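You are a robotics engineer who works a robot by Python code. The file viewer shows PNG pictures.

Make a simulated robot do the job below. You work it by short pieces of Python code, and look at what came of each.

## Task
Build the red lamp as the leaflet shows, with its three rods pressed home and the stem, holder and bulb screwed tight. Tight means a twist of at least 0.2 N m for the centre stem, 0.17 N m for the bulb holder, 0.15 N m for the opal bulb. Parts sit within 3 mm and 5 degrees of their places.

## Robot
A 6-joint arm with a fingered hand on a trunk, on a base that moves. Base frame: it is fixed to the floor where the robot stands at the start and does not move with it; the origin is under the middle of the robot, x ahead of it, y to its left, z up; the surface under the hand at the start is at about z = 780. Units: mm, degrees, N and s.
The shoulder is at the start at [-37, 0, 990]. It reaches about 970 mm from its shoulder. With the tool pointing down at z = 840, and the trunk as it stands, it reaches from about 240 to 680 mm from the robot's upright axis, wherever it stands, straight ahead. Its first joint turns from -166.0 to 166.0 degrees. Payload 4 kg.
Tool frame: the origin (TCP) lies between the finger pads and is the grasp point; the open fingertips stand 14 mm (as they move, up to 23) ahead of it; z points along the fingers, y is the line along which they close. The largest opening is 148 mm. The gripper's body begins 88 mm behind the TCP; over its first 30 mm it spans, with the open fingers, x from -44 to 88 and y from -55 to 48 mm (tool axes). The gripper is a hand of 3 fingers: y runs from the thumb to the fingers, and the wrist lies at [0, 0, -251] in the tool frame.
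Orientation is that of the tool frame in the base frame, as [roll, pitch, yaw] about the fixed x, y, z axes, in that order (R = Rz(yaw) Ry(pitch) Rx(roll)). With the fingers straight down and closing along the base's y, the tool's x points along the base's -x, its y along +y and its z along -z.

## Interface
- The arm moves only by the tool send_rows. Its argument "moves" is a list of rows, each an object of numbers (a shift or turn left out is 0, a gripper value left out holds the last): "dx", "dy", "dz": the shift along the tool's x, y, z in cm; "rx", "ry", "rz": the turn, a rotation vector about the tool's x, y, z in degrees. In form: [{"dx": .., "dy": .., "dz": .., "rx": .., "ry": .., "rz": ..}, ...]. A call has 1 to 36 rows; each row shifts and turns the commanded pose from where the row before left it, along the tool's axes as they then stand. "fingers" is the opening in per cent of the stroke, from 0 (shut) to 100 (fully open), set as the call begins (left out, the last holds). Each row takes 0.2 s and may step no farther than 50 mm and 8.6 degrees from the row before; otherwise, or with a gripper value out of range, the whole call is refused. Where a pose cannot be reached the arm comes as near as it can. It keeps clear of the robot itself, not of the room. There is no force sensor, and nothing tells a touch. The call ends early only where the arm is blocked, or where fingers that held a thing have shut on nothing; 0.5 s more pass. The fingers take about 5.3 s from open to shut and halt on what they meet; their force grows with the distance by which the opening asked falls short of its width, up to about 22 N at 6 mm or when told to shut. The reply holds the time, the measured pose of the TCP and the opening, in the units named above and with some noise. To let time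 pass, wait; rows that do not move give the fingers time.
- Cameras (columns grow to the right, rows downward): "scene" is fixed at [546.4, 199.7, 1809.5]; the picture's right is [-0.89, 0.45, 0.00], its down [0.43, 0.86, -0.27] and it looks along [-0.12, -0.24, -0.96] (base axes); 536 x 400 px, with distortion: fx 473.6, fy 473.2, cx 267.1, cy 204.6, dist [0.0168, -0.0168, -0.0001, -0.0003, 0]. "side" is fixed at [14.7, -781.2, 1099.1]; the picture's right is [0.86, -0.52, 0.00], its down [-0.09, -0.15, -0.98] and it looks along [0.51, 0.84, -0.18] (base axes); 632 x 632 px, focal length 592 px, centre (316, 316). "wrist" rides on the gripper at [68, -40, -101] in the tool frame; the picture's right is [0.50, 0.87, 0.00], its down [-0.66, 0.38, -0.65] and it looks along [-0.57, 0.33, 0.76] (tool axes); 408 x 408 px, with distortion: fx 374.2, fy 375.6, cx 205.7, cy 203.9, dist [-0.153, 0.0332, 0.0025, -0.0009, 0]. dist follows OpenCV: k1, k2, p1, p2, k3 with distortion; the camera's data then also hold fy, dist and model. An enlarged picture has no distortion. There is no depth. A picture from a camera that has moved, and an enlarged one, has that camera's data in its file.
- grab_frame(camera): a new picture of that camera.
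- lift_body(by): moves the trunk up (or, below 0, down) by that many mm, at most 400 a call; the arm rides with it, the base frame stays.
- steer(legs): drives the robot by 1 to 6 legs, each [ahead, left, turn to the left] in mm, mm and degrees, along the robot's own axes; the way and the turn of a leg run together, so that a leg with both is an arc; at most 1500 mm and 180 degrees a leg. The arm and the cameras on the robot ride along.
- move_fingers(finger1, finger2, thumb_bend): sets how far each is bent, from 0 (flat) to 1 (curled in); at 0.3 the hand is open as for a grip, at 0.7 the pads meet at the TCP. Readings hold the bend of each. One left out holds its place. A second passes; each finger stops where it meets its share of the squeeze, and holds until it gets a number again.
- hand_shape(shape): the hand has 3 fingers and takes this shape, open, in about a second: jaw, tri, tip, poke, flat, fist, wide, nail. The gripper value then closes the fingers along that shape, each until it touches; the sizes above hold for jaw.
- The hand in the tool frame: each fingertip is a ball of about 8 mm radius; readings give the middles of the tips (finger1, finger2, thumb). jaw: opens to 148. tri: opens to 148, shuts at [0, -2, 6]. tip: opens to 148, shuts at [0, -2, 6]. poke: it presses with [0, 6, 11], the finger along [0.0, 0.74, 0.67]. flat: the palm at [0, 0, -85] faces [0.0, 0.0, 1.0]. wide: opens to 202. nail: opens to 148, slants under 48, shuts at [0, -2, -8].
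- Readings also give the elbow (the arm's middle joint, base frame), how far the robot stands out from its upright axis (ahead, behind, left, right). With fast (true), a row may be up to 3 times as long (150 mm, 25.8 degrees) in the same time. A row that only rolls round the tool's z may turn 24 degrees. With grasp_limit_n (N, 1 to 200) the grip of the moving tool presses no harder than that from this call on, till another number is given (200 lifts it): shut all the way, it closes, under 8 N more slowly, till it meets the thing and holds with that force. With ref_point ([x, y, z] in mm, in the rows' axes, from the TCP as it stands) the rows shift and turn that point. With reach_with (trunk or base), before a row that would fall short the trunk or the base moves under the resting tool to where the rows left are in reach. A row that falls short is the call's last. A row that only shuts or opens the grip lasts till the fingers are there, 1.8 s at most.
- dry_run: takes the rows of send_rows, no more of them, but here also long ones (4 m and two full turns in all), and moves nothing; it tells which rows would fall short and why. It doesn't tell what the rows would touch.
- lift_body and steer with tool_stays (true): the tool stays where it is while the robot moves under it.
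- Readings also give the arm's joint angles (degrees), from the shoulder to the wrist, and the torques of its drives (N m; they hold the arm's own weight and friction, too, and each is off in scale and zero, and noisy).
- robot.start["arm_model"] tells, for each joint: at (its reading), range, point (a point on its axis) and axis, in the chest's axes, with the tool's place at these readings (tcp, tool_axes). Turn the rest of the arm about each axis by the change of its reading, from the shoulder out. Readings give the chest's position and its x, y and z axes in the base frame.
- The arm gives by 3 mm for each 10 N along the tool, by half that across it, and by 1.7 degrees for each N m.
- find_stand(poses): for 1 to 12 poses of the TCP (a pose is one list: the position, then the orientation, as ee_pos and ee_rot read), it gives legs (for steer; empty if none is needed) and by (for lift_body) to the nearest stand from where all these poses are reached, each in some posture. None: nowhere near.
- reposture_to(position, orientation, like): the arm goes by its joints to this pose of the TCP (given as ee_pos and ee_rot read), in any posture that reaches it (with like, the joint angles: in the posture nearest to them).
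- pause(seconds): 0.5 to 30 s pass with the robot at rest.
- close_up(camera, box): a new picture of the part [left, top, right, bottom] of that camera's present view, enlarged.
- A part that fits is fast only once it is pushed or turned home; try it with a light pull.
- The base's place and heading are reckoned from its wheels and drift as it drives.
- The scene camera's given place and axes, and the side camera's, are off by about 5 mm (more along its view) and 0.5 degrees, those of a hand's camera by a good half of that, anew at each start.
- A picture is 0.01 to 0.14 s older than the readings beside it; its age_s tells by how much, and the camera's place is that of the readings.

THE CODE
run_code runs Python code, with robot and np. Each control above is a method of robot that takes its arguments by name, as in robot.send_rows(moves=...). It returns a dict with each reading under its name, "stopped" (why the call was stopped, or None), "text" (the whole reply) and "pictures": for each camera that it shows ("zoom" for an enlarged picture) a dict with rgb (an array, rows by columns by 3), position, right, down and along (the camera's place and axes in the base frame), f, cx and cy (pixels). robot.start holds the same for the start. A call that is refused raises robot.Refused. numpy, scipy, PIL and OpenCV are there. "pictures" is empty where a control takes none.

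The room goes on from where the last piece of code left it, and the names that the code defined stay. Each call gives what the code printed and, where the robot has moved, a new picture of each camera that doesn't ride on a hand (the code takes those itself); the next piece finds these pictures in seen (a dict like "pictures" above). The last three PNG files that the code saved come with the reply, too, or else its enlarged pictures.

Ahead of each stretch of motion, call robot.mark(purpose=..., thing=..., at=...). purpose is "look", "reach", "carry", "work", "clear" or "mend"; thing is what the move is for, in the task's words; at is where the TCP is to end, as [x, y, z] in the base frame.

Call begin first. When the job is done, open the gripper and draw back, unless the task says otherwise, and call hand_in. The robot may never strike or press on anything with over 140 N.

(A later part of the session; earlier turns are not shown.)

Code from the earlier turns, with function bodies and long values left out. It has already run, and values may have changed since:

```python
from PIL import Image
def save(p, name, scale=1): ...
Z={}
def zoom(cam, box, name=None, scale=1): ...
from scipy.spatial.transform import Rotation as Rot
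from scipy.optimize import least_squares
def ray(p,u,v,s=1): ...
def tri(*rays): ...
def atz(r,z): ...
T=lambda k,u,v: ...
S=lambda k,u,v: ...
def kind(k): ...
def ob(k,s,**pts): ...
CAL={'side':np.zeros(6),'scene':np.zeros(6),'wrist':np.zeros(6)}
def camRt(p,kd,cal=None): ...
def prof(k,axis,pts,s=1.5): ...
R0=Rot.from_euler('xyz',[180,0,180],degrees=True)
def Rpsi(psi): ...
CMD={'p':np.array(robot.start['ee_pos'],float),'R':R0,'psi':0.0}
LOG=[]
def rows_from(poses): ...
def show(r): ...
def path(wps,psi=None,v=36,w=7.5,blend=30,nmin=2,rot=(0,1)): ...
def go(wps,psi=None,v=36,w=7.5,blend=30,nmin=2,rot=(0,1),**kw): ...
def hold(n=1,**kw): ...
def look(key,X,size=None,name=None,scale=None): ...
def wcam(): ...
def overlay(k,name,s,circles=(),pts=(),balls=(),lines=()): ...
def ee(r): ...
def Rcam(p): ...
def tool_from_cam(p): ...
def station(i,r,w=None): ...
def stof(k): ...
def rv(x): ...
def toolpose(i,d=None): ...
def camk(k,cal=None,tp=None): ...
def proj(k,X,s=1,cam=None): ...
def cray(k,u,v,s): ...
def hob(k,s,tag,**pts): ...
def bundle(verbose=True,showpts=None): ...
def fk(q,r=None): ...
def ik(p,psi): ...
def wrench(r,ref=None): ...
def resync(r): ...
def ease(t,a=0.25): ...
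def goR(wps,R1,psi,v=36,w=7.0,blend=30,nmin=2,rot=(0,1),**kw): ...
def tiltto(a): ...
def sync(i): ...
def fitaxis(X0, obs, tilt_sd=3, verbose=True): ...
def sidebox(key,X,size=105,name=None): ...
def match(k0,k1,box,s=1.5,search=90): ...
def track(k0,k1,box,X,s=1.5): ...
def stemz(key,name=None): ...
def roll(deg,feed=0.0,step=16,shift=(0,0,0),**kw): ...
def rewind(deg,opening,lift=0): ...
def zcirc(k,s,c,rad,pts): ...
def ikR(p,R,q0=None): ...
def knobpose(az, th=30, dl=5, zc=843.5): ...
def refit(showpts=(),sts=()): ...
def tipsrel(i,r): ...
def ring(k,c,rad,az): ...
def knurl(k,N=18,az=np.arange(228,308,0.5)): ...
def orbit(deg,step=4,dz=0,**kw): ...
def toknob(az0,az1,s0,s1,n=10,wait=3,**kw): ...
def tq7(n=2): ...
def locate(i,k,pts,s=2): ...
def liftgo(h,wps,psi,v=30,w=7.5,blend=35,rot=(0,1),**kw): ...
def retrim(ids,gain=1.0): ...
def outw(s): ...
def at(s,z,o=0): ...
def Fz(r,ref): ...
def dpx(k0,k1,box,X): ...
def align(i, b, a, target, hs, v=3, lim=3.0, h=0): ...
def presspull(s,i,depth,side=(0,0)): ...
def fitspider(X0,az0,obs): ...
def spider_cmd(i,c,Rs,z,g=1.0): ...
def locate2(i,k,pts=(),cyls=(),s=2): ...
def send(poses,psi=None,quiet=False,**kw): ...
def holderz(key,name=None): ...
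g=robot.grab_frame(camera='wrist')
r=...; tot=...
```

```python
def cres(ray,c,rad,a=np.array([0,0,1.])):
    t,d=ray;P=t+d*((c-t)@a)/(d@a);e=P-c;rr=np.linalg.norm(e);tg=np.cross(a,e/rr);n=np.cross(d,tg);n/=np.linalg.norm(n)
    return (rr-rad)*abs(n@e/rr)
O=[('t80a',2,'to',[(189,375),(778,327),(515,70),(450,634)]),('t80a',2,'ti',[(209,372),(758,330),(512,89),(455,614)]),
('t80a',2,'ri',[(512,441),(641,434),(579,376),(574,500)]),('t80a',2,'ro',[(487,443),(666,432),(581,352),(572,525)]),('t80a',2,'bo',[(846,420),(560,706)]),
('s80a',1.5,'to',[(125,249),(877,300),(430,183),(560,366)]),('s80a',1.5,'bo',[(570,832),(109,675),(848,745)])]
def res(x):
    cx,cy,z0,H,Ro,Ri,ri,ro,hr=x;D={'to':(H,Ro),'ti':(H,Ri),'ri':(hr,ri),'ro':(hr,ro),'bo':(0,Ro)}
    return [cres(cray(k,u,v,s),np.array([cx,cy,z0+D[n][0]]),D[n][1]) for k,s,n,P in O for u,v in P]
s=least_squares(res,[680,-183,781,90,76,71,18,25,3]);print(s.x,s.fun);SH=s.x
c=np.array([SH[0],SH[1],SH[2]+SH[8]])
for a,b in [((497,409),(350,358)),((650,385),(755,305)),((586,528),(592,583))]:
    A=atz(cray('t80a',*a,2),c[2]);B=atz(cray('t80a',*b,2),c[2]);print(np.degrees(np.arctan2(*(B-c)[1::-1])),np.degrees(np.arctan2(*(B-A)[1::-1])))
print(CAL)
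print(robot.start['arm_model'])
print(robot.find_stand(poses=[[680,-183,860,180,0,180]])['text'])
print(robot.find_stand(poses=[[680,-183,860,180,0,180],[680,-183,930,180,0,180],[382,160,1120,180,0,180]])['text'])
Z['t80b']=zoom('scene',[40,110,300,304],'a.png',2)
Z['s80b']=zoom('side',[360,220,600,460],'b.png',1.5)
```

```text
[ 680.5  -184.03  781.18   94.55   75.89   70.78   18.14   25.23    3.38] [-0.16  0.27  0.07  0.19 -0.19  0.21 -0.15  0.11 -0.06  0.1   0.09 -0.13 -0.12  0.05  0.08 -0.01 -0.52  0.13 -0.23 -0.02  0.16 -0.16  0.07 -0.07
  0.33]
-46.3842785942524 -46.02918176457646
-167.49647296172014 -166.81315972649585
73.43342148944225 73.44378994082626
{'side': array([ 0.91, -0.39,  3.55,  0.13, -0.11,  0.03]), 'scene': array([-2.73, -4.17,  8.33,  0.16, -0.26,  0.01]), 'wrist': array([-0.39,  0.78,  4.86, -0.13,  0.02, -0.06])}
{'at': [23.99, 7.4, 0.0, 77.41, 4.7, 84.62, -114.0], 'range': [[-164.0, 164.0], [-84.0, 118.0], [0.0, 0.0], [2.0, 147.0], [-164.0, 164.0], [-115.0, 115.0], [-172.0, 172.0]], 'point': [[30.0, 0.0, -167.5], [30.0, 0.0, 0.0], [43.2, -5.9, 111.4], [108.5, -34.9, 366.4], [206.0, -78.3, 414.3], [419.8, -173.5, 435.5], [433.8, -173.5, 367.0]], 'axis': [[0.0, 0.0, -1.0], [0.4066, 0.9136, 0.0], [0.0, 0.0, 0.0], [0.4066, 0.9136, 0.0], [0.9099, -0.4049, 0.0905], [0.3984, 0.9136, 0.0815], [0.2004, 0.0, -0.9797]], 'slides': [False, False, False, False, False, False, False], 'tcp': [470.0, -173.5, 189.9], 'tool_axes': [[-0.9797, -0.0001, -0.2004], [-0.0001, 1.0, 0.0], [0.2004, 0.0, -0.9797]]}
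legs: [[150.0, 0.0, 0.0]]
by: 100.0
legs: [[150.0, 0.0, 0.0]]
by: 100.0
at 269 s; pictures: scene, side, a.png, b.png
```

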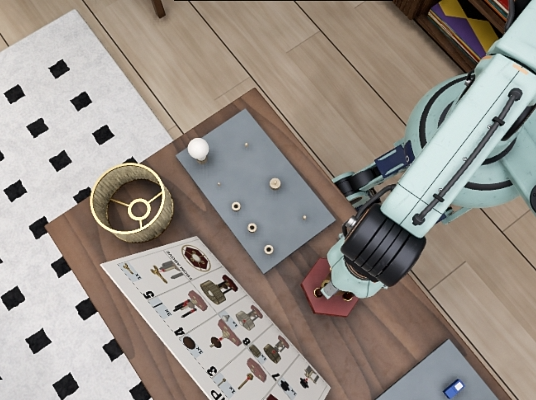

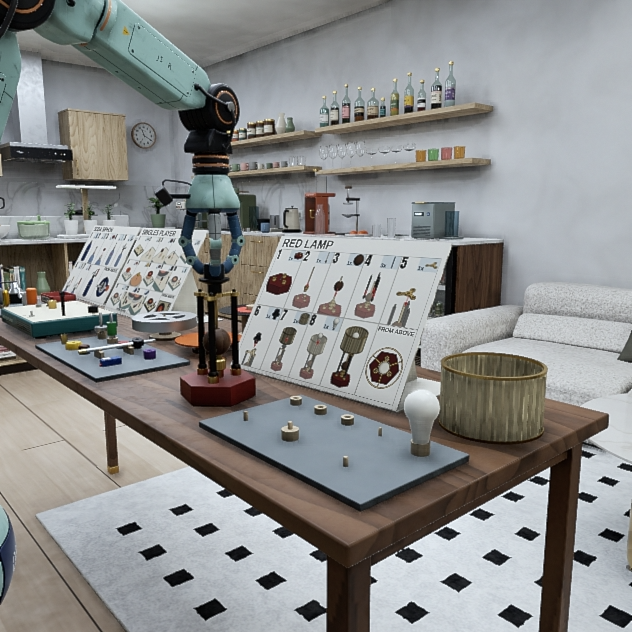

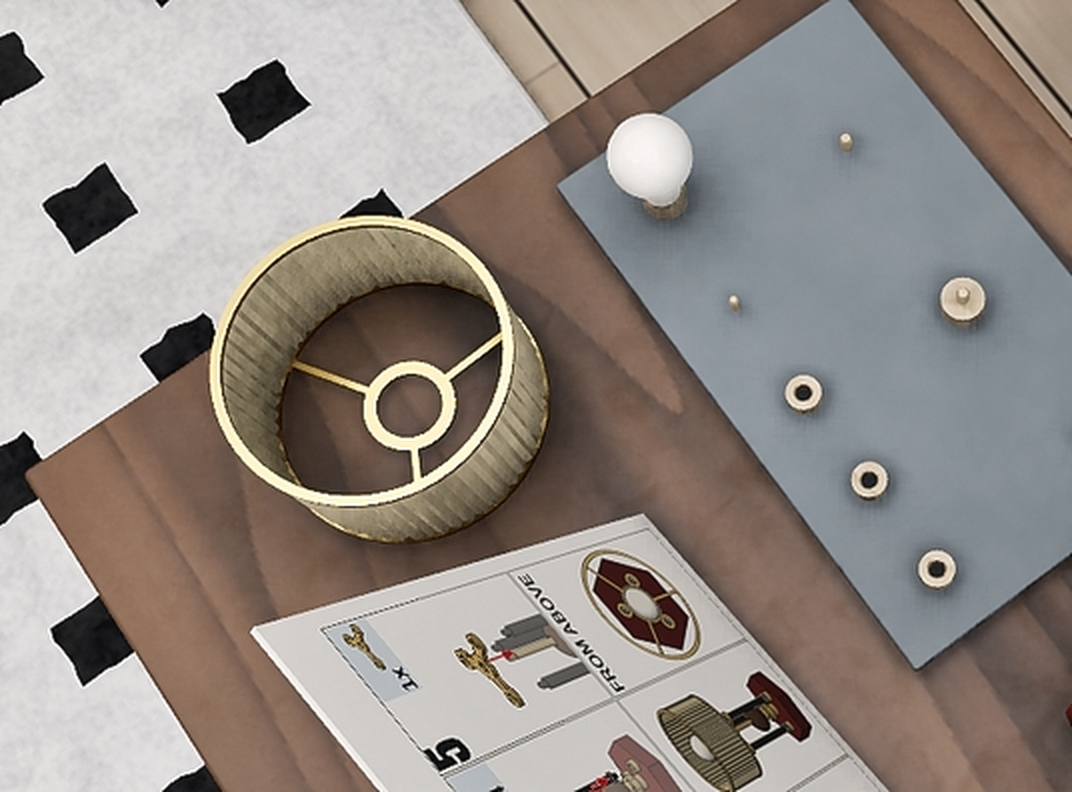

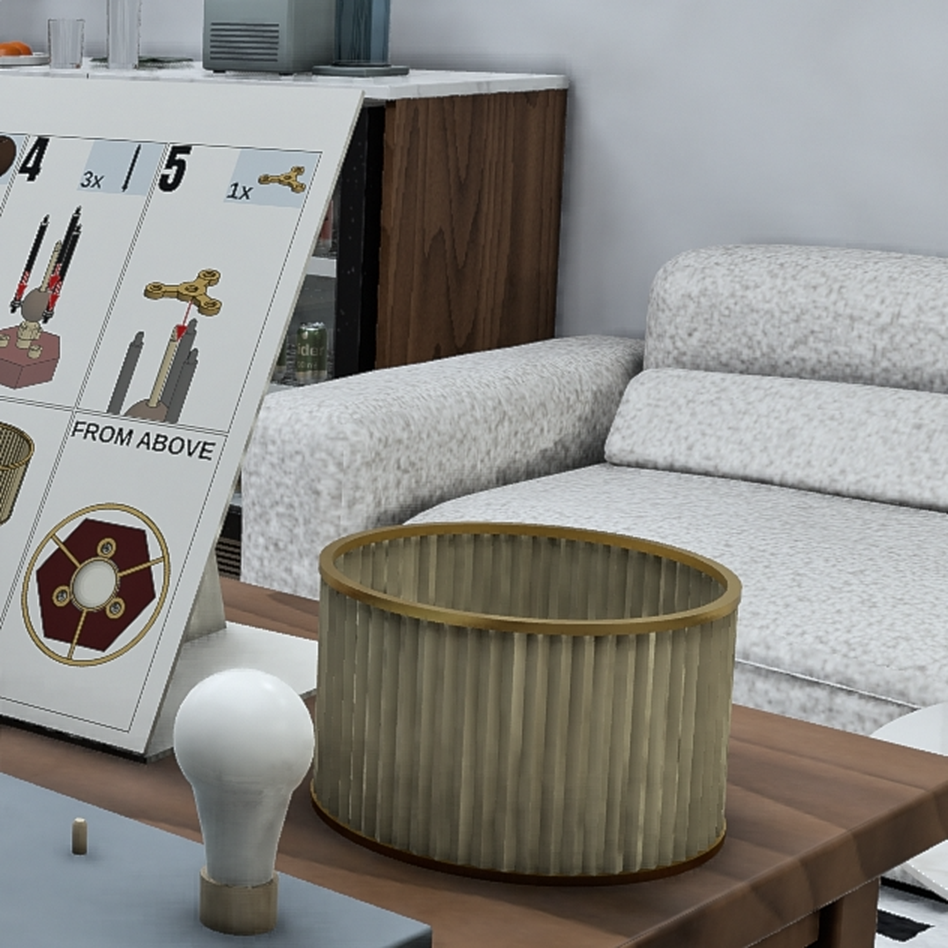

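```python
LT,e=tri(cray('t80b',251,629,2),cray('s80b',362,91,1.5));print('leaflet top right',LT,e)
LB,e=tri(cray('t80b',643,514,2),cray('s80b',147,756,1.5));print('leaflet bottom right',LB,e)
BU,e=tri(cray('t80b',650,156,2),cray('s80b',244,737,1.5));print('bulb',BU,e)
for z in (860,900,930):
  for psi in (-18,30,-90):
    t=robot.dry_run(moves=rows_from([(CMD['p']+[0,0,50],CMD['R']),(np.array([550,-150,1000.]),Rpsi(psi)),(np.array([680.5,-184,z]),Rpsi(psi))]))['text'];print(z,psi,t)
```

```text
leaflet top right [ 736.43  -30.51 1045.75] [np.float64(0.5410877720774976), np.float64(0.5410877720774574)]
leaflet bottom right [592.1  -71.68 784.93] [np.float64(0.7679849949694184), np.float64(0.7679849949694587)]
bulb [ 505.51 -227.81  853.48] [np.float64(0.14888210207696004), np.float64(0.1488821020769974)]
860 -18 would fall short: row 3 (row 3: the arm is stretched; short by 44.0 mm and 0.0 degrees; the last pose is in reach with the trunk moved by 150.0 mm; with reach_with the robot looks for a place from which the rows are in reach)
fingertips at the last pose, as now bent (base frame): [[663.0, -168.0, 856.0], [700.0, -179.0, 855.0], [672.0, -205.0, 855.0]]
860 30 would fall short: row 3 (row 3: the arm is stretched; short by 45.0 mm and 0.0 degrees; the last pose is in reach with the trunk moved by 150.0 mm; with reach_with the robot looks for a place from which the rows are in reach)
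fingertips at the last pose, as now bent (base frame): [[656.0, -185.0, 856.0], [689.0, -165.0, 855.0], [689.0, -203.0, 855.0]]
860 -90 would fall short: row 3 (row 3: the arm is stretched; short by 44.0 mm and 0.0 degrees; the last pose is in reach with the trunk moved by 150.0 mm; with reach_with the robot looks for a place from which the rows are in reach)
fingertips at the last pose, as now bent (base frame): [[690.0, -165.0, 856.0], [691.0, -203.0, 855.0], [658.0, -185.0, 855.0]]
900 -18 would fall short: row 3 (row 3: the arm is stretched; short by 50.0 mm and 0.0 degrees; the last pose is in reach with the trunk moved by 150.0 mm; with reach_with the robot looks for a place from which the rows are in reach)
fingertips at the last pose, as now bent (base frame): [[663.0, -168.0, 896.0], [700.0, -179.0, 895.0], [672.0, -205.0, 895.0]]
900 30 would fall short: row 3 (row 3: the arm is stretched; short by 50.0 mm and 0.0 degrees; the last pose is in reach with the trunk moved by 150.0 mm; with reach_with the robot looks for a place from which the rows are in reach)
fingertips at the last pose, as now bent (base frame): [[656.0, -185.0, 896.0], [689.0, -166.0, 895.0], [689.0, -203.0, 895.0]]
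900 -90 would fall short: row 3 (row 3: the arm is stretched; short by 50.0 mm and 0.0 degrees; the last pose is in reach with the trunk moved by 150.0 mm; with reach_with the robot looks for a place from which the rows are in reach)
fingertips at the last pose, as now bent (base frame): [[690.0, -165.0, 896.0], [691.0, -203.0, 895.0], [658.0, -185.0, 895.0]]
930 -18 would fall short: row 3 (row 3: the arm is stretched; short by 54.0 mm and 0.0 degrees; the last pose is in reach with the trunk moved by 150.0 mm; with reach_with the robot looks for a place from which the rows are in reach)
fingertips at the last pose, as now bent (base frame): [[663.0, -168.0, 926.0], [700.0, -179.0, 925.0], [672.0, -205.0, 925.0]]
930 30 would fall short: row 3 (row 3: the arm is stretched; short by 53.0 mm and 0.0 degrees; the last pose is in reach with the trunk moved by 150.0 mm; with reach_with the robot looks for a place from which the rows are in reach)
fingertips at the last pose, as now bent (base frame): [[656.0, -185.0, 926.0], [689.0, -166.0, 925.0], [689.0, -203.0, 925.0]]
930 -90 would fall short: row 3 (row 3: the arm is stretched; short by 54.0 mm and 0.0 degrees; the last pose is in reach with the trunk moved by 150.0 mm; with reach_with the robot looks for a place from which the rows are in reach)
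fingertips at the last pose, as now bent (base frame): [[690.0, -165.0, 926.0], [691.0, -203.0, 925.0], [658.0, -185.0, 925.0]]
at 269 s; pictures: scene, side
```

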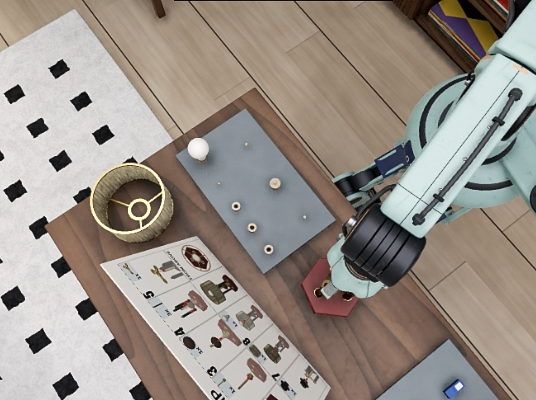

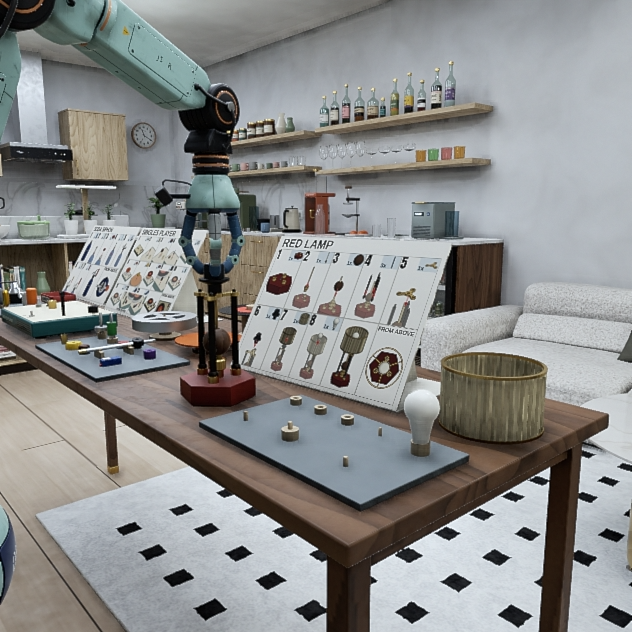

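```python
print([k for k in Z.keys()][:40])
print({k:v for k,v in robot.start.items() if k not in('pictures','arm_model','text')})
im=Image.fromarray(robot.start['pictures']['side']['rgb'].astype(np.uint8));im.crop((280,160,480,360)).resize((1000,1000),Image.LANCZOS).save('a.png')
seenb={}
for p,R,r in LOG:
    seenb[round(r['opening']/10)]=(r['opening'],r['shape'],r['bend'],r['fingertips'][2])
for k in sorted(seenb): print(seenb[k])
```

```text
['s_base', 's_mid', 's_right', 't_base', 't_mid', 't_shade', 't_rods', 't_stem', 's_tops', 'w0a', 'w0b', 'w0c', 's_hand', 't_hand', 's_shade', 'w0d', 'w0e', 'w1a', 's1h', 'w1b', 'w1c', 't1h', 'w1f', 'w1d', 'w3a', 's3a', 'w4a', 's4a', 's4b', 't4a', 's5a', 't5a', 'w6a', 's6a', 'w7a', 's7a', 'w8a', 's8a', 'w9a', 's9a']
{'stopped': None, 'time': 0.0, 'ee_pos': [431.4, -172.5, 1087.9], 'ee_rot': [180.0, 0.0, 180.0], 'opening': 147.9, 'shape': 'jaw', 'bend': [0.3, 0.3, 0.3], 'fingertips': [[70.7, 42.1, 6.3], [-70.7, 41.6, 6.4], [0.4, -81.7, 5.4]], 'joint angles': [24.0, 7.4, 0.0, 77.4, 4.7, 84.6, -114.0], 'joint torques': [0.96, -16.25, -0.34, -8.01, 0.03, -0.04, -0.02], 'elbow': [111.8, -37.0, 1333.6], 'trunk travel left (down, up)': [-139.0, 178.0], 'robot x, y, heading': [-0.9, -0.7, -0.1], 'stands out': [515.0, 316.0, 356.0, 264.0], 'chest position': [-66.4, -0.1, 995.5], 'chest axes': [[0.9798, 0.0, -0.2001], [0.0, 1.0, 0.0], [0.2001, 0.0, 0.9798]]}
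(2.4, 'jaw', [0.7, 0.68, 0.69], [0.2, -9.0, 6.8])
(9.5, 'jaw', [0.68, 0.68, 0.67], [0.3, -11.7, 4.6])
(21.5, 'jaw', [0.64, 0.63, 0.65], [-0.3, -17.7, 6.4])
(29.3, 'jaw', [0.62, 0.63, 0.62], [0.2, -22.3, 5.6])
(42.1, 'jaw', [0.59, 0.59, 0.58], [0.4, -28.0, 5.2])
(45.3, 'jaw', [0.58, 0.57, 0.58], [-0.1, -31.0, 6.0])
(55.2, 'jaw', [0.55, 0.55, 0.55], [-0.2, -35.0, 6.0])
(65.9, 'jaw', [0.52, 0.52, 0.52], [0.4, -41.5, 6.7])
at 269 s; pictures: a.png
```

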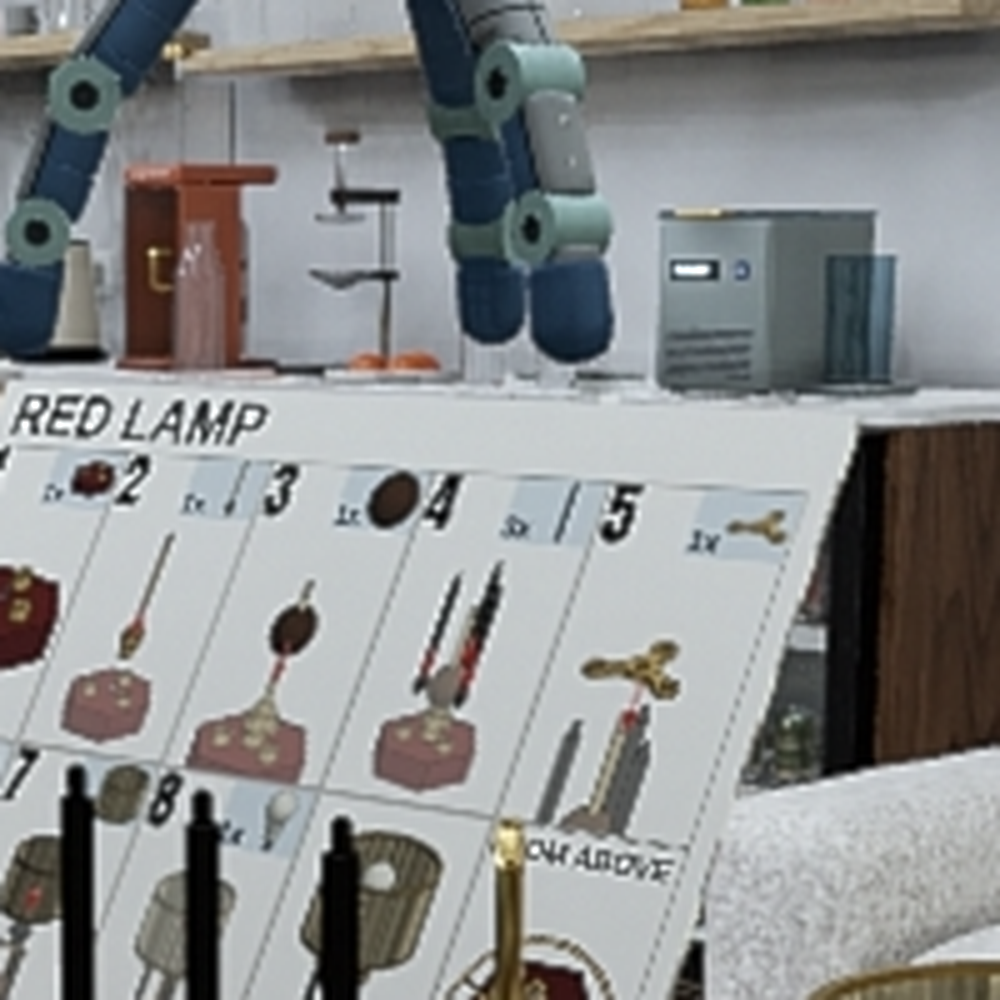

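```python
save(Z['s_hand'],'a.png',1.5)
```

```text
at 269 s; pictures: a.png
```

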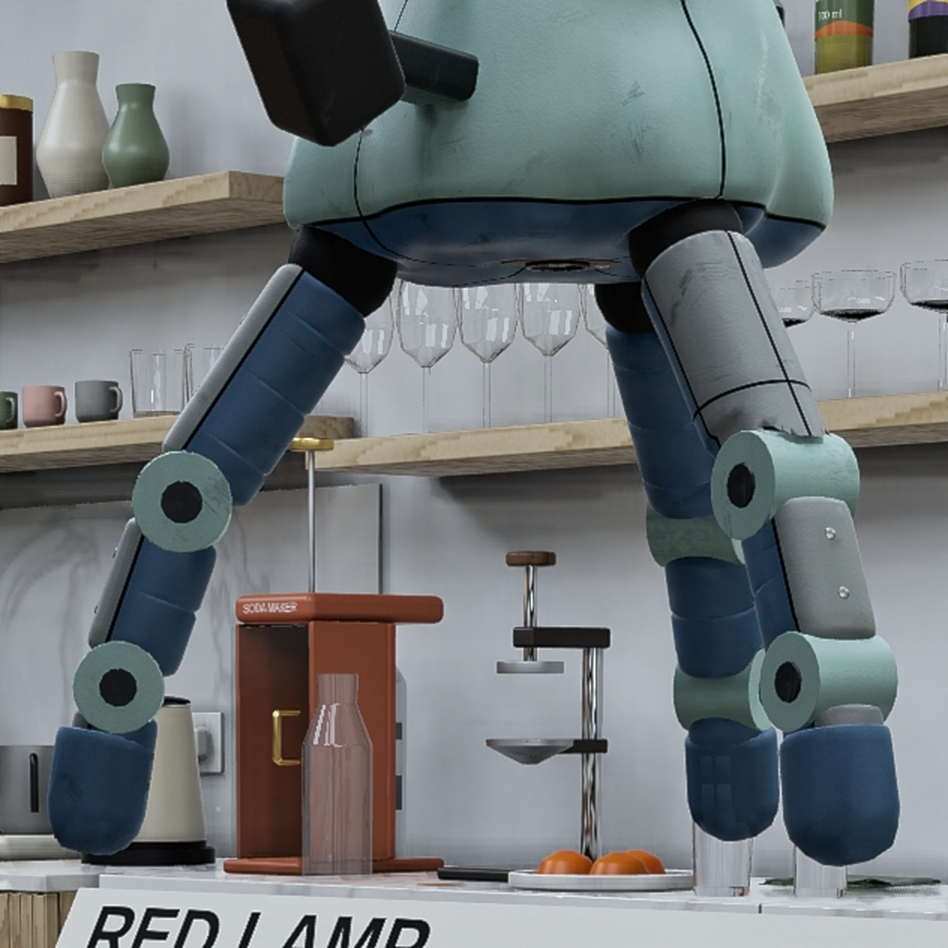

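```python
robot.mark(purpose='clear',thing='bulb holder',at=[382.5,160.2,1172.0])
r=robot.hand_shape(shape='wide');last=r;print(r['text'][:330],r['stopped'])
assert r['opening']>180
r=robot.lift_body(by=165);last=r;print(r['text'],r['stopped'])
```

```text
time: 269.7
ee_pos: [380.6, 159.6, 1006.6]
ee_rot: [179.8, 0.0, 161.9]
opening: 162.2
shape: wide
bend: [0.09, 0.09, 0.33]
fingertips: [[91.3, 53.5, -9.0], [-92.0, 52.9, -9.4], [0.4, -100.8, -6.9]]
joint angles: [-24.0, 0.8, 0.0, 100.0, -4.8, 68.6, -46.6]
joint torques: [-0.89, -13.5, -0.35, -8.16, 0.05, -0.05, 0.06]
elbow: [74. None
Traceback (most recent call last):
  File "code94", line 3, in <module>
    assert r['opening']>180
           ^^^^^^^^^^^^^^^^
AssertionError
at 270 s; pictures: scene, side
```

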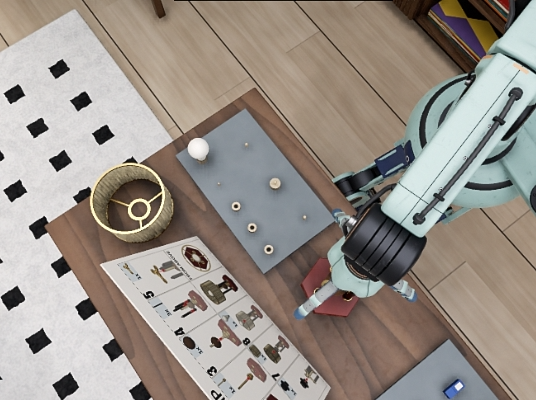

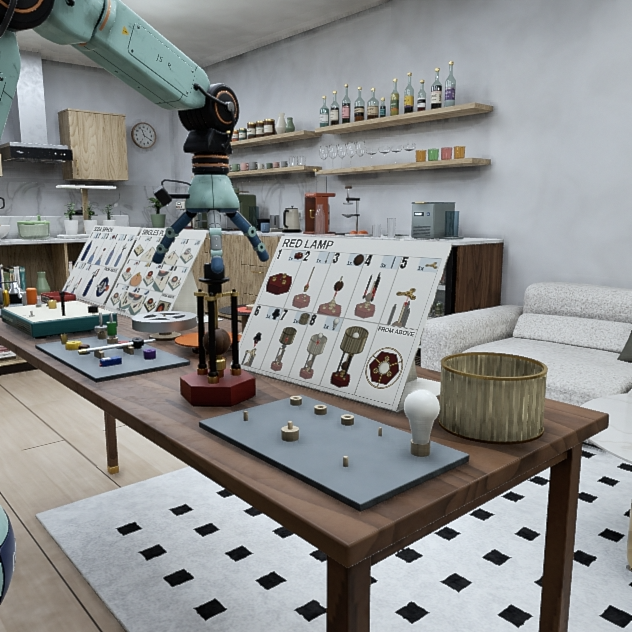

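```python
holderz('s79a')
r=robot.lift_body(by=165);last=r;print(r['text'],r['stopped'])
look('s80c',[382,160,1200],190,'a.png')
```

```text
flange underside [982.55 982.6 ] mean 982.57
time: 272.5
ee_pos: [379.2, 159.9, 1172.3]
ee_rot: [179.7, 0.0, 161.9]
opening: 201.1
shape: wide
bend: [0.04, 0.06, 0.0]
fingertips: [[96.5, 54.7, -12.0], [-94.0, 54.6, -10.8], [-0.2, -109.1, -13.0]]
joint angles: [-23.3, 3.5, 0.0, 104.4, -2.0, 67.1, -47.9]
joint torques: [-0.27, -12.0, -0.53, -8.0, -0.08, 0.01, 0.03]
elbow: [76.4, 24.8, 1522.4]
trunk travel left (down, up): [-304.0, 13.0]
robot x, y, heading: [-1.0, -0.7, -0.1]
stands out: [499.0, 260.0, 356.0, 260.0]
chest position: [-45.4, 0.1, 1159.2]
chest axes: [[0.9959, 0.0, -0.0904], [0.0, 1.0, 0.0], [0.0904, 0.0, 0.9959]] None
at 273 s; pictures: scene, side, a.png
```

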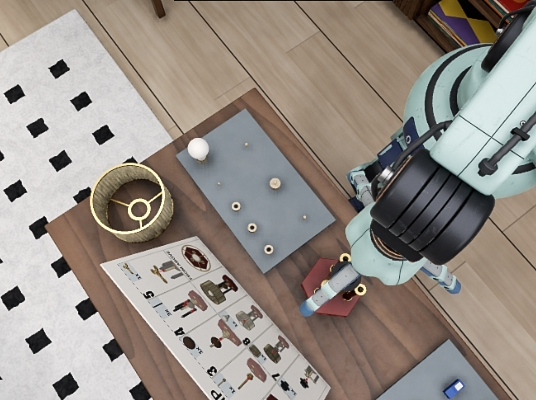

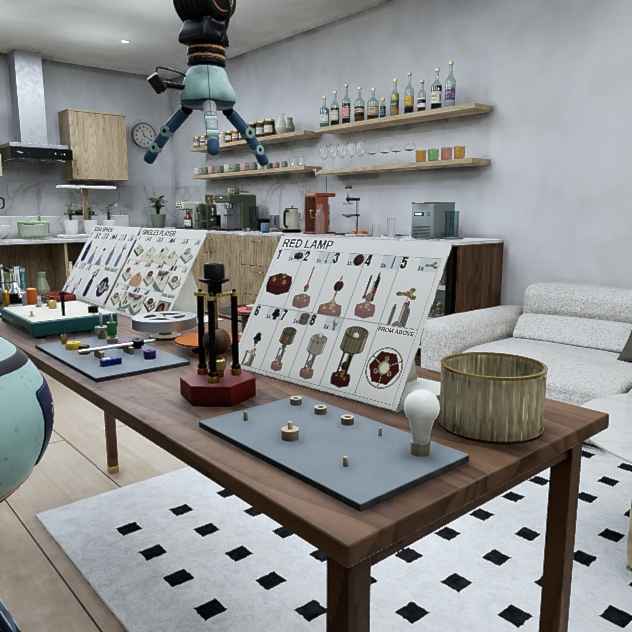

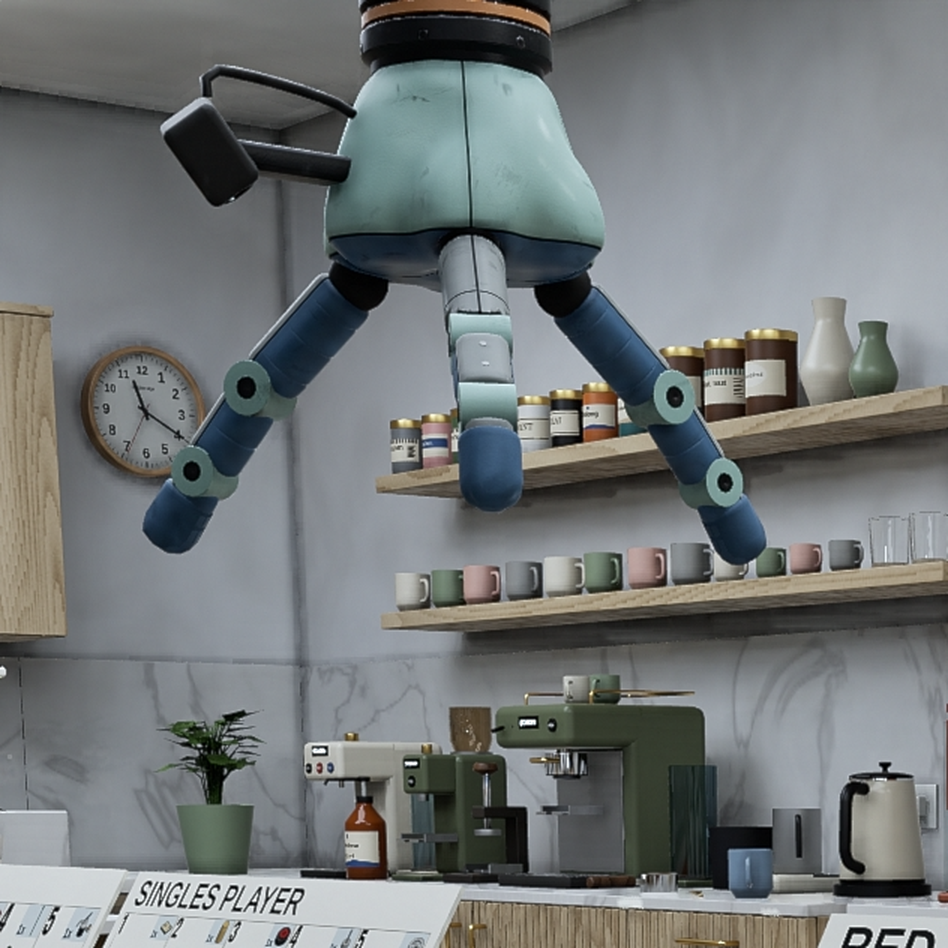

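```python
import re,ast
def drytips(rows):
    t=robot.dry_run(moves=rows)['text'];return np.array(ast.literal_eval(re.search(r'\(base frame\): (\[\[.*?\]\])',t).group(1)))
def cmdpose():
    rng=np.random.default_rng(0);D=[]
    for i in range(14):
        d=rng.uniform(-45,45,3);a=rng.uniform(-170,170)
        D.append((d*10,a,drytips([dict(dx=d[0],dy=d[1],dz=d[2]),dict(rz=a)])))
    p0=np.array(last['ee_pos']);Ra=Rot.from_euler('xyz',last['ee_rot'],degrees=True);F0=np.array(last['fingertips'])
    def res(x):
        R=Rot.from_rotvec(x[3:6],degrees=True)*Ra;F=F0+x[6:].reshape(3,3)
        return np.r_[np.concatenate([(p0+x[:3]+R.apply(d+Rot.from_euler('z',a,degrees=True).apply(F))-T).ravel() for d,a,T in D]),x[6:]*0.6]
    s=least_squares(res,np.zeros(15));R=Rot.from_rotvec(s.x[3:6],degrees=True)*Ra
    print('cmd pose',p0+s.x[:3],(R*R0.inv()).as_rotvec(degrees=True),'rms',s.fun.std());return p0+s.x[:3],R
CMD['p'],CMD['R']=cmdpose()
SC=np.array([SH[0],SH[1],0.])
def leafdist(P):
    e1=(LT-LB);L1=np.linalg.norm(e1);e1=e1/L1;e2=np.array([-e1[1],e1[0],0]);e2/=np.linalg.norm(e2)
    d=P-LB;q=LB+np.clip(d@e1,0,L1)[:,None]*e1+np.clip(d@e2,0,450)[:,None]*e2;return np.linalg.norm(P-q,axis=1)
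wps=[[575,-180,1010],SC+[0,0,935],SC+[0,0,895]]
poses,_=path(wps,16,40,7.5,60)
F=np.array(last['fingertips']+[[80,-47,-110]])
print(len(poses),[round(leafdist(p+R.apply(F)).min()) for p,R in poses],[round(np.linalg.norm(p+R.apply(F)-BU,axis=1).min()) for p,R in poses])
print(robot.dry_run(moves=rows_from(poses+[(SC+[0,0,868],Rpsi(16))]))['text'])
for z in (868,900,935): print(ik(SC+[0,0,z],16))
```

```text
cmd pose [ 381.88  159.82 1173.42] [  0.13  -0.01 -18.17] rms 0.2674057927708192
20 [226, 221, 213, 202, 189, 174, 160, 145, 131, 117, 103, 91, 83, 76, 74, 82, 93, 100, 102, 103] [461, 449, 430, 405, 373, 339, 306, 276, 249, 226, 209, 198, 194, 179, 157, 142, 130, 120, 113, 111]
every row is in reach
fingertips at the last pose, as now bent (base frame): [[573.0, -158.0, 880.0], [756.0, -106.0, 879.0], [711.0, -289.0, 881.0]]
(array([  14.8 ,   77.15,   -0.  ,   22.58,    1.37,   75.25, -121.09]), np.float64(0.0))
(array([  14.86,   73.85,    0.  ,   24.15,    1.37,   76.99, -121.11]), np.float64(0.0))
(array([  14.93,   71.5 ,   -0.  ,   23.26,    1.36,   80.23, -121.09]), np.float64(0.0))
at 273 s; pictures: scene, side
```

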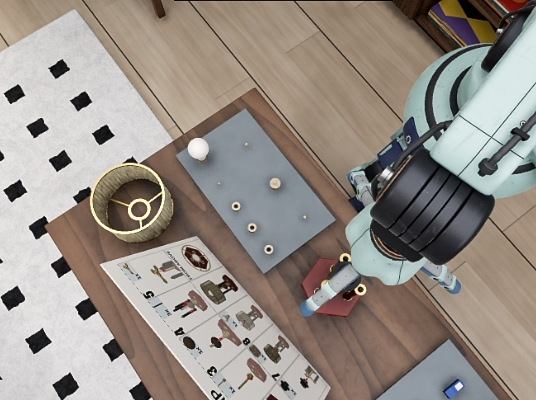

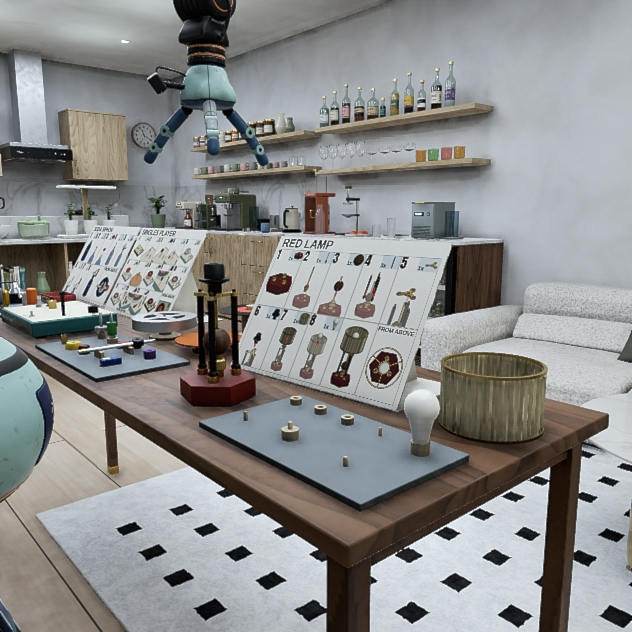

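```python
robot.mark(purpose='reach',thing='shade',at=[680.5,-184.0,870.0])
r=go([[575,-180,1010],SC+[0,0,935],SC+[0,0,897]],16,v=40,blend=60,fingers=86)
print(r['fingertips'],r['bend'],r['chest position'])
station(81,r)
look('s81a',SC+[0,0,870],170,'a.png')
look('w81a',SC+[0,0,784],200,'b.png')
overlay('w81a','b.png',2,circles=[(SC+[0,0,SH[2]+SH[8]],SH[6]),(SC+[0,0,SH[2]+SH[8]],SH[7])])
```

```text
t 277.0 stop None cmd [ 680.5  -184.03  897.  ] 16 pos [680.6, -183.6, 896.1] rot [180.0, 0.1, -164.1] open 174.8 j [14.9, 72.2, 0.0, 28.0, 1.4, 74.7, -121.1] tq [0.49, -27.48, -0.52, -7.98, 0.01, 0.03, 0.03]
[[82.0, 47.9, -1.6], [-81.9, 46.7, -1.8], [0.0, -93.9, -1.7]] [0.19, 0.2, 0.16] [-42.5, 0.8, 1159.9]
station 81 ee-cmd [ 0.1   0.43 -0.9 ] cam-cmd [ 0.68  0.08 -1.42] rot err [-0.03 -0.01 -0.16]
at 277 s; pictures: scene, side, a.png, b.png
```

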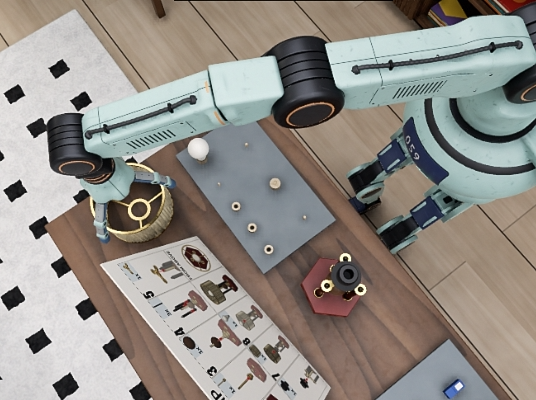

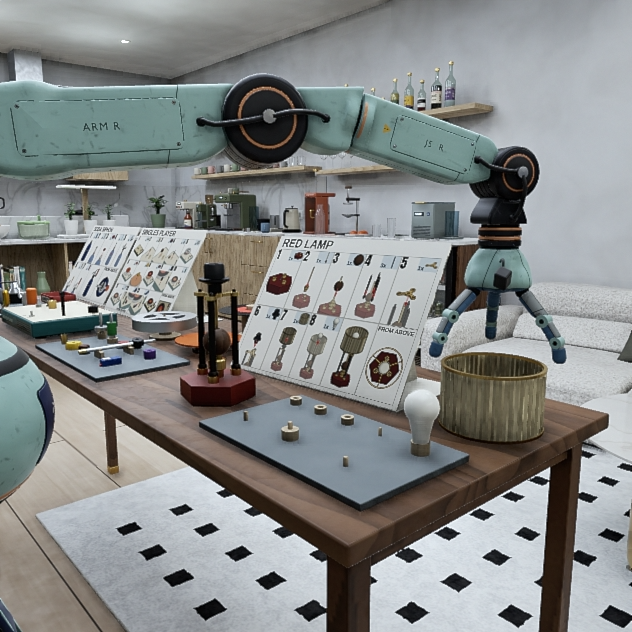

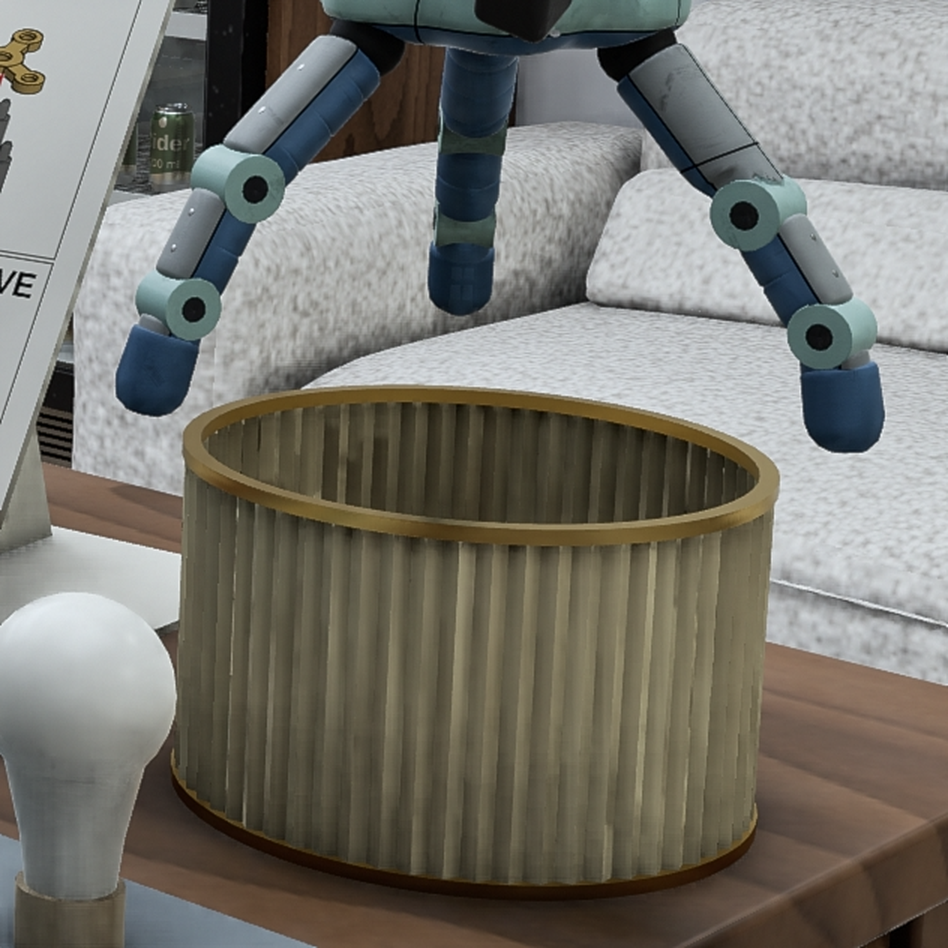

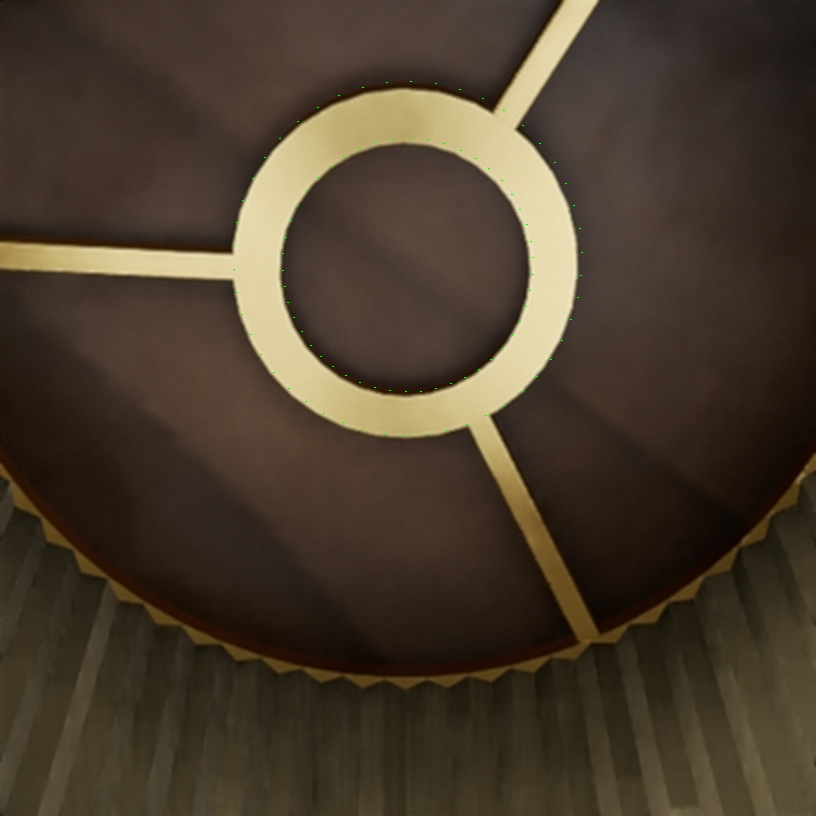

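```python
r=go([SC+[0.2,0.3,870.5]],16,v=14);free=r
r=hold(1,fingers=0,grasp_limit_n=8);print(r['fingertips'],r['bend'])
station(82,r)
look('s82a',SC+[0,0,860],170,'a.png')
look('w82a',SC+[0,0,784],200,'b.png')
overlay('w82a','b.png',2,circles=[(SC+[0,0,SH[2]+SH[8]],SH[6]),(SC+[0,0,SH[2]+SH[8]],SH[7])])
```

```text
t 277.7 stop None cmd [ 680.7  -183.73  870.5 ] 16 pos [681.7, -183.2, 870.6] rot [180.0, 0.1, -164.1] open 174.8 j [14.8, 74.8, 0.0, 26.9, 1.4, 73.2, -121.0] tq [1.04, -28.37, -0.52, -7.7, 0.0, -0.13, 0.07]
t 279.8 stop None cmd [ 680.7  -183.73  870.5 ] 16 pos [680.5, -183.5, 871.9] rot [-179.9, 0.2, -164.1] open 146.1 j [14.8, 74.6, 0.0, 27.2, 1.4, 73.0, -121.1] tq [1.14, -27.25, -0.2, -7.56, 0.15, -0.17, 0.04]
[[71.5, 40.8, 6.8], [-69.1, 39.8, 6.1], [0.7, -81.2, 5.6]] [0.3, 0.31, 0.31]
station 82 ee-cmd [-0.2   0.23  1.4 ] cam-cmd [1.36 2.11 0.04] rot err [-0.05 -0.2  -0.2 ]
at 280 s; pictures: scene, side, a.png, b.png
```

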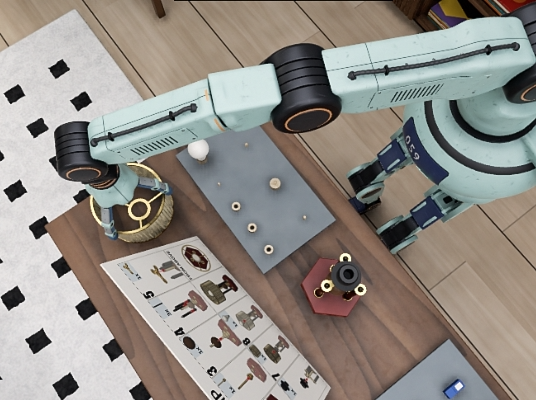

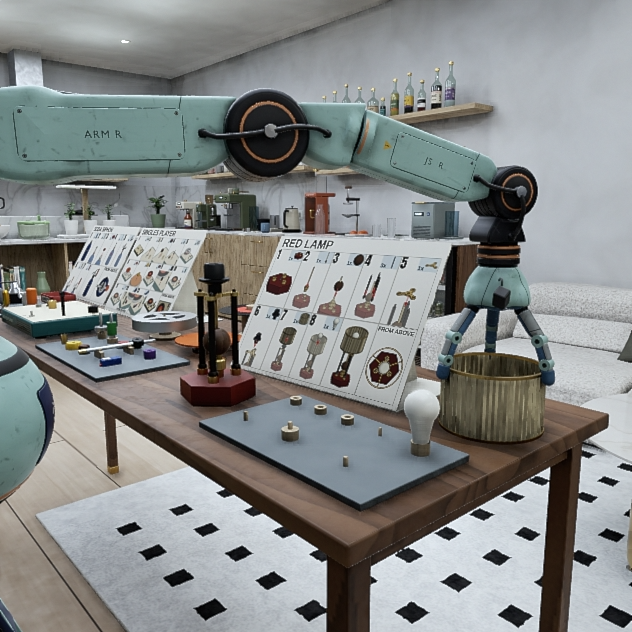

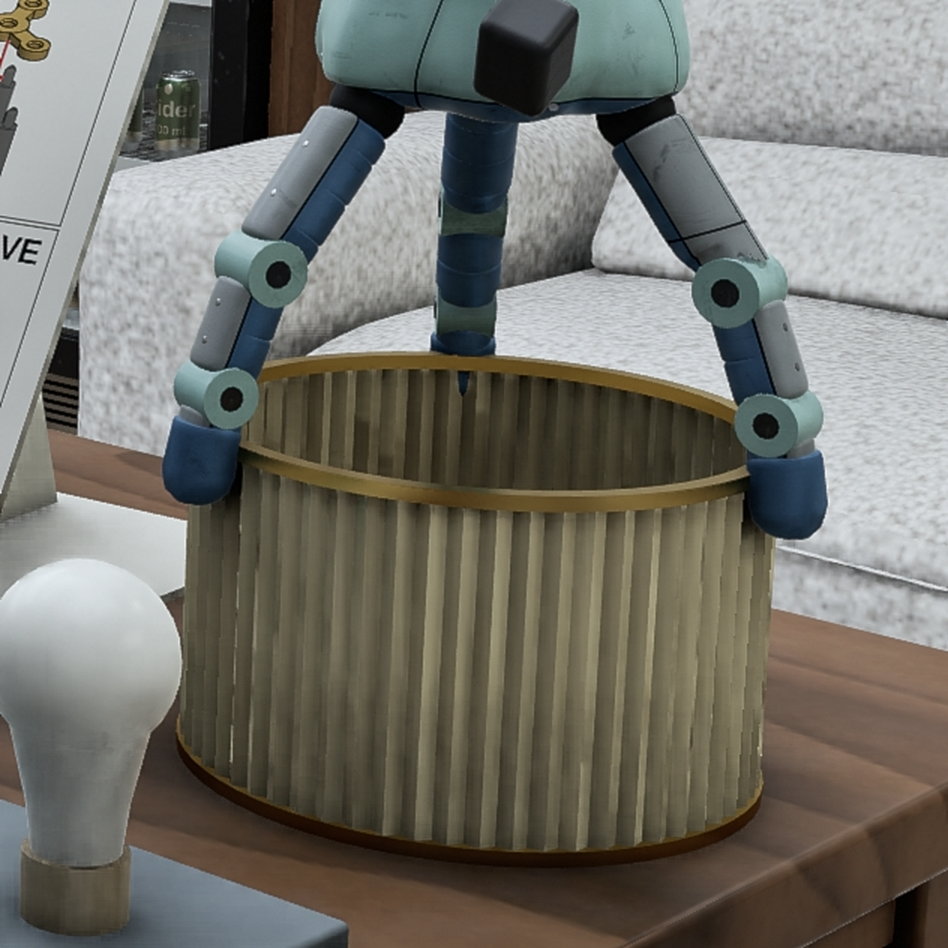

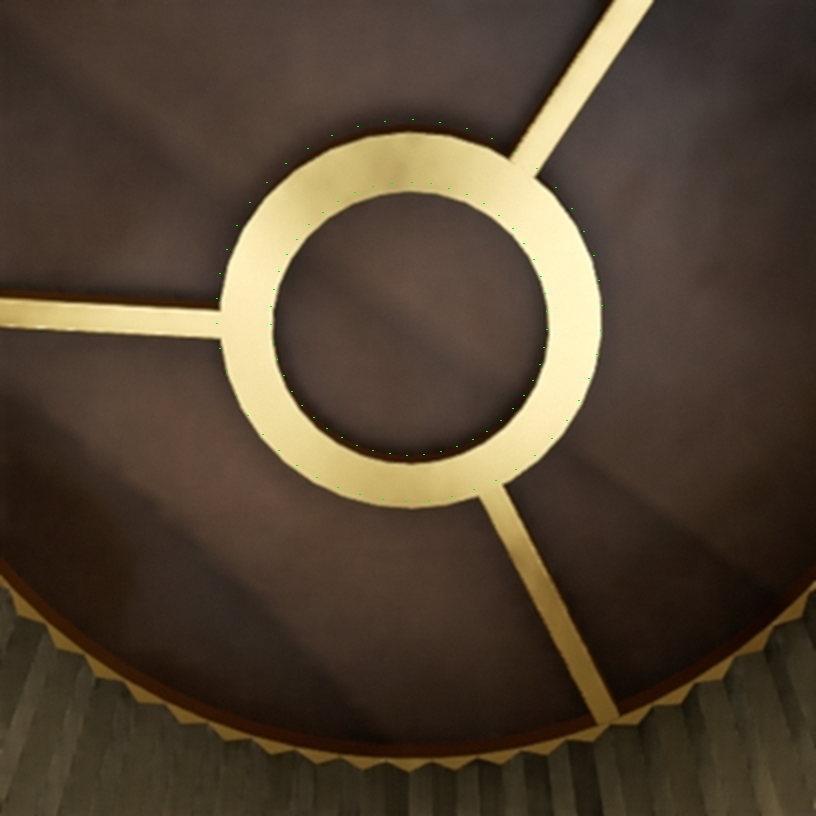

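```python
robot.mark(purpose='carry',thing='shade',at=[382.3,160.3,1078.0])
p0=CMD['p'].copy()
r=send([(p0+[-x,0,z],CMD['R']) for x,z in [(0,2),(0,6),(0,12),(0.5,20),(1.5,28)]]);print(r['fingertips'],Fz(r,free))
station(83,r)
look('s83a',SC+[0,0,880],170,'a.png')
look('w83a',CMD['p']+[0,0,-86.5],200,'b.png')
```

```text
t 281.3 stop None cmd [ 679.2  -183.73  898.5 ] 16 pos [679.4, -183.9, 899.3] rot [180.0, 0.1, -164.1] open 145.7 j [14.9, 71.2, 0.0, 29.8, 1.4, 73.9, -121.1] tq [1.2, -27.47, -0.43, -8.14, 0.0, -0.04, -0.01]
[[69.7, 41.2, 5.8], [-69.5, 38.9, 5.8], [0.5, -81.5, 4.6]] [-0.18 -0.03 -0.13]
station 83 ee-cmd [ 0.2  -0.17  0.8 ] cam-cmd [-0.08 -0.14 -1.76] rot err [ 0.02 -0.03 -0.17]
at 281 s; pictures: scene, side, a.png, b.png
```

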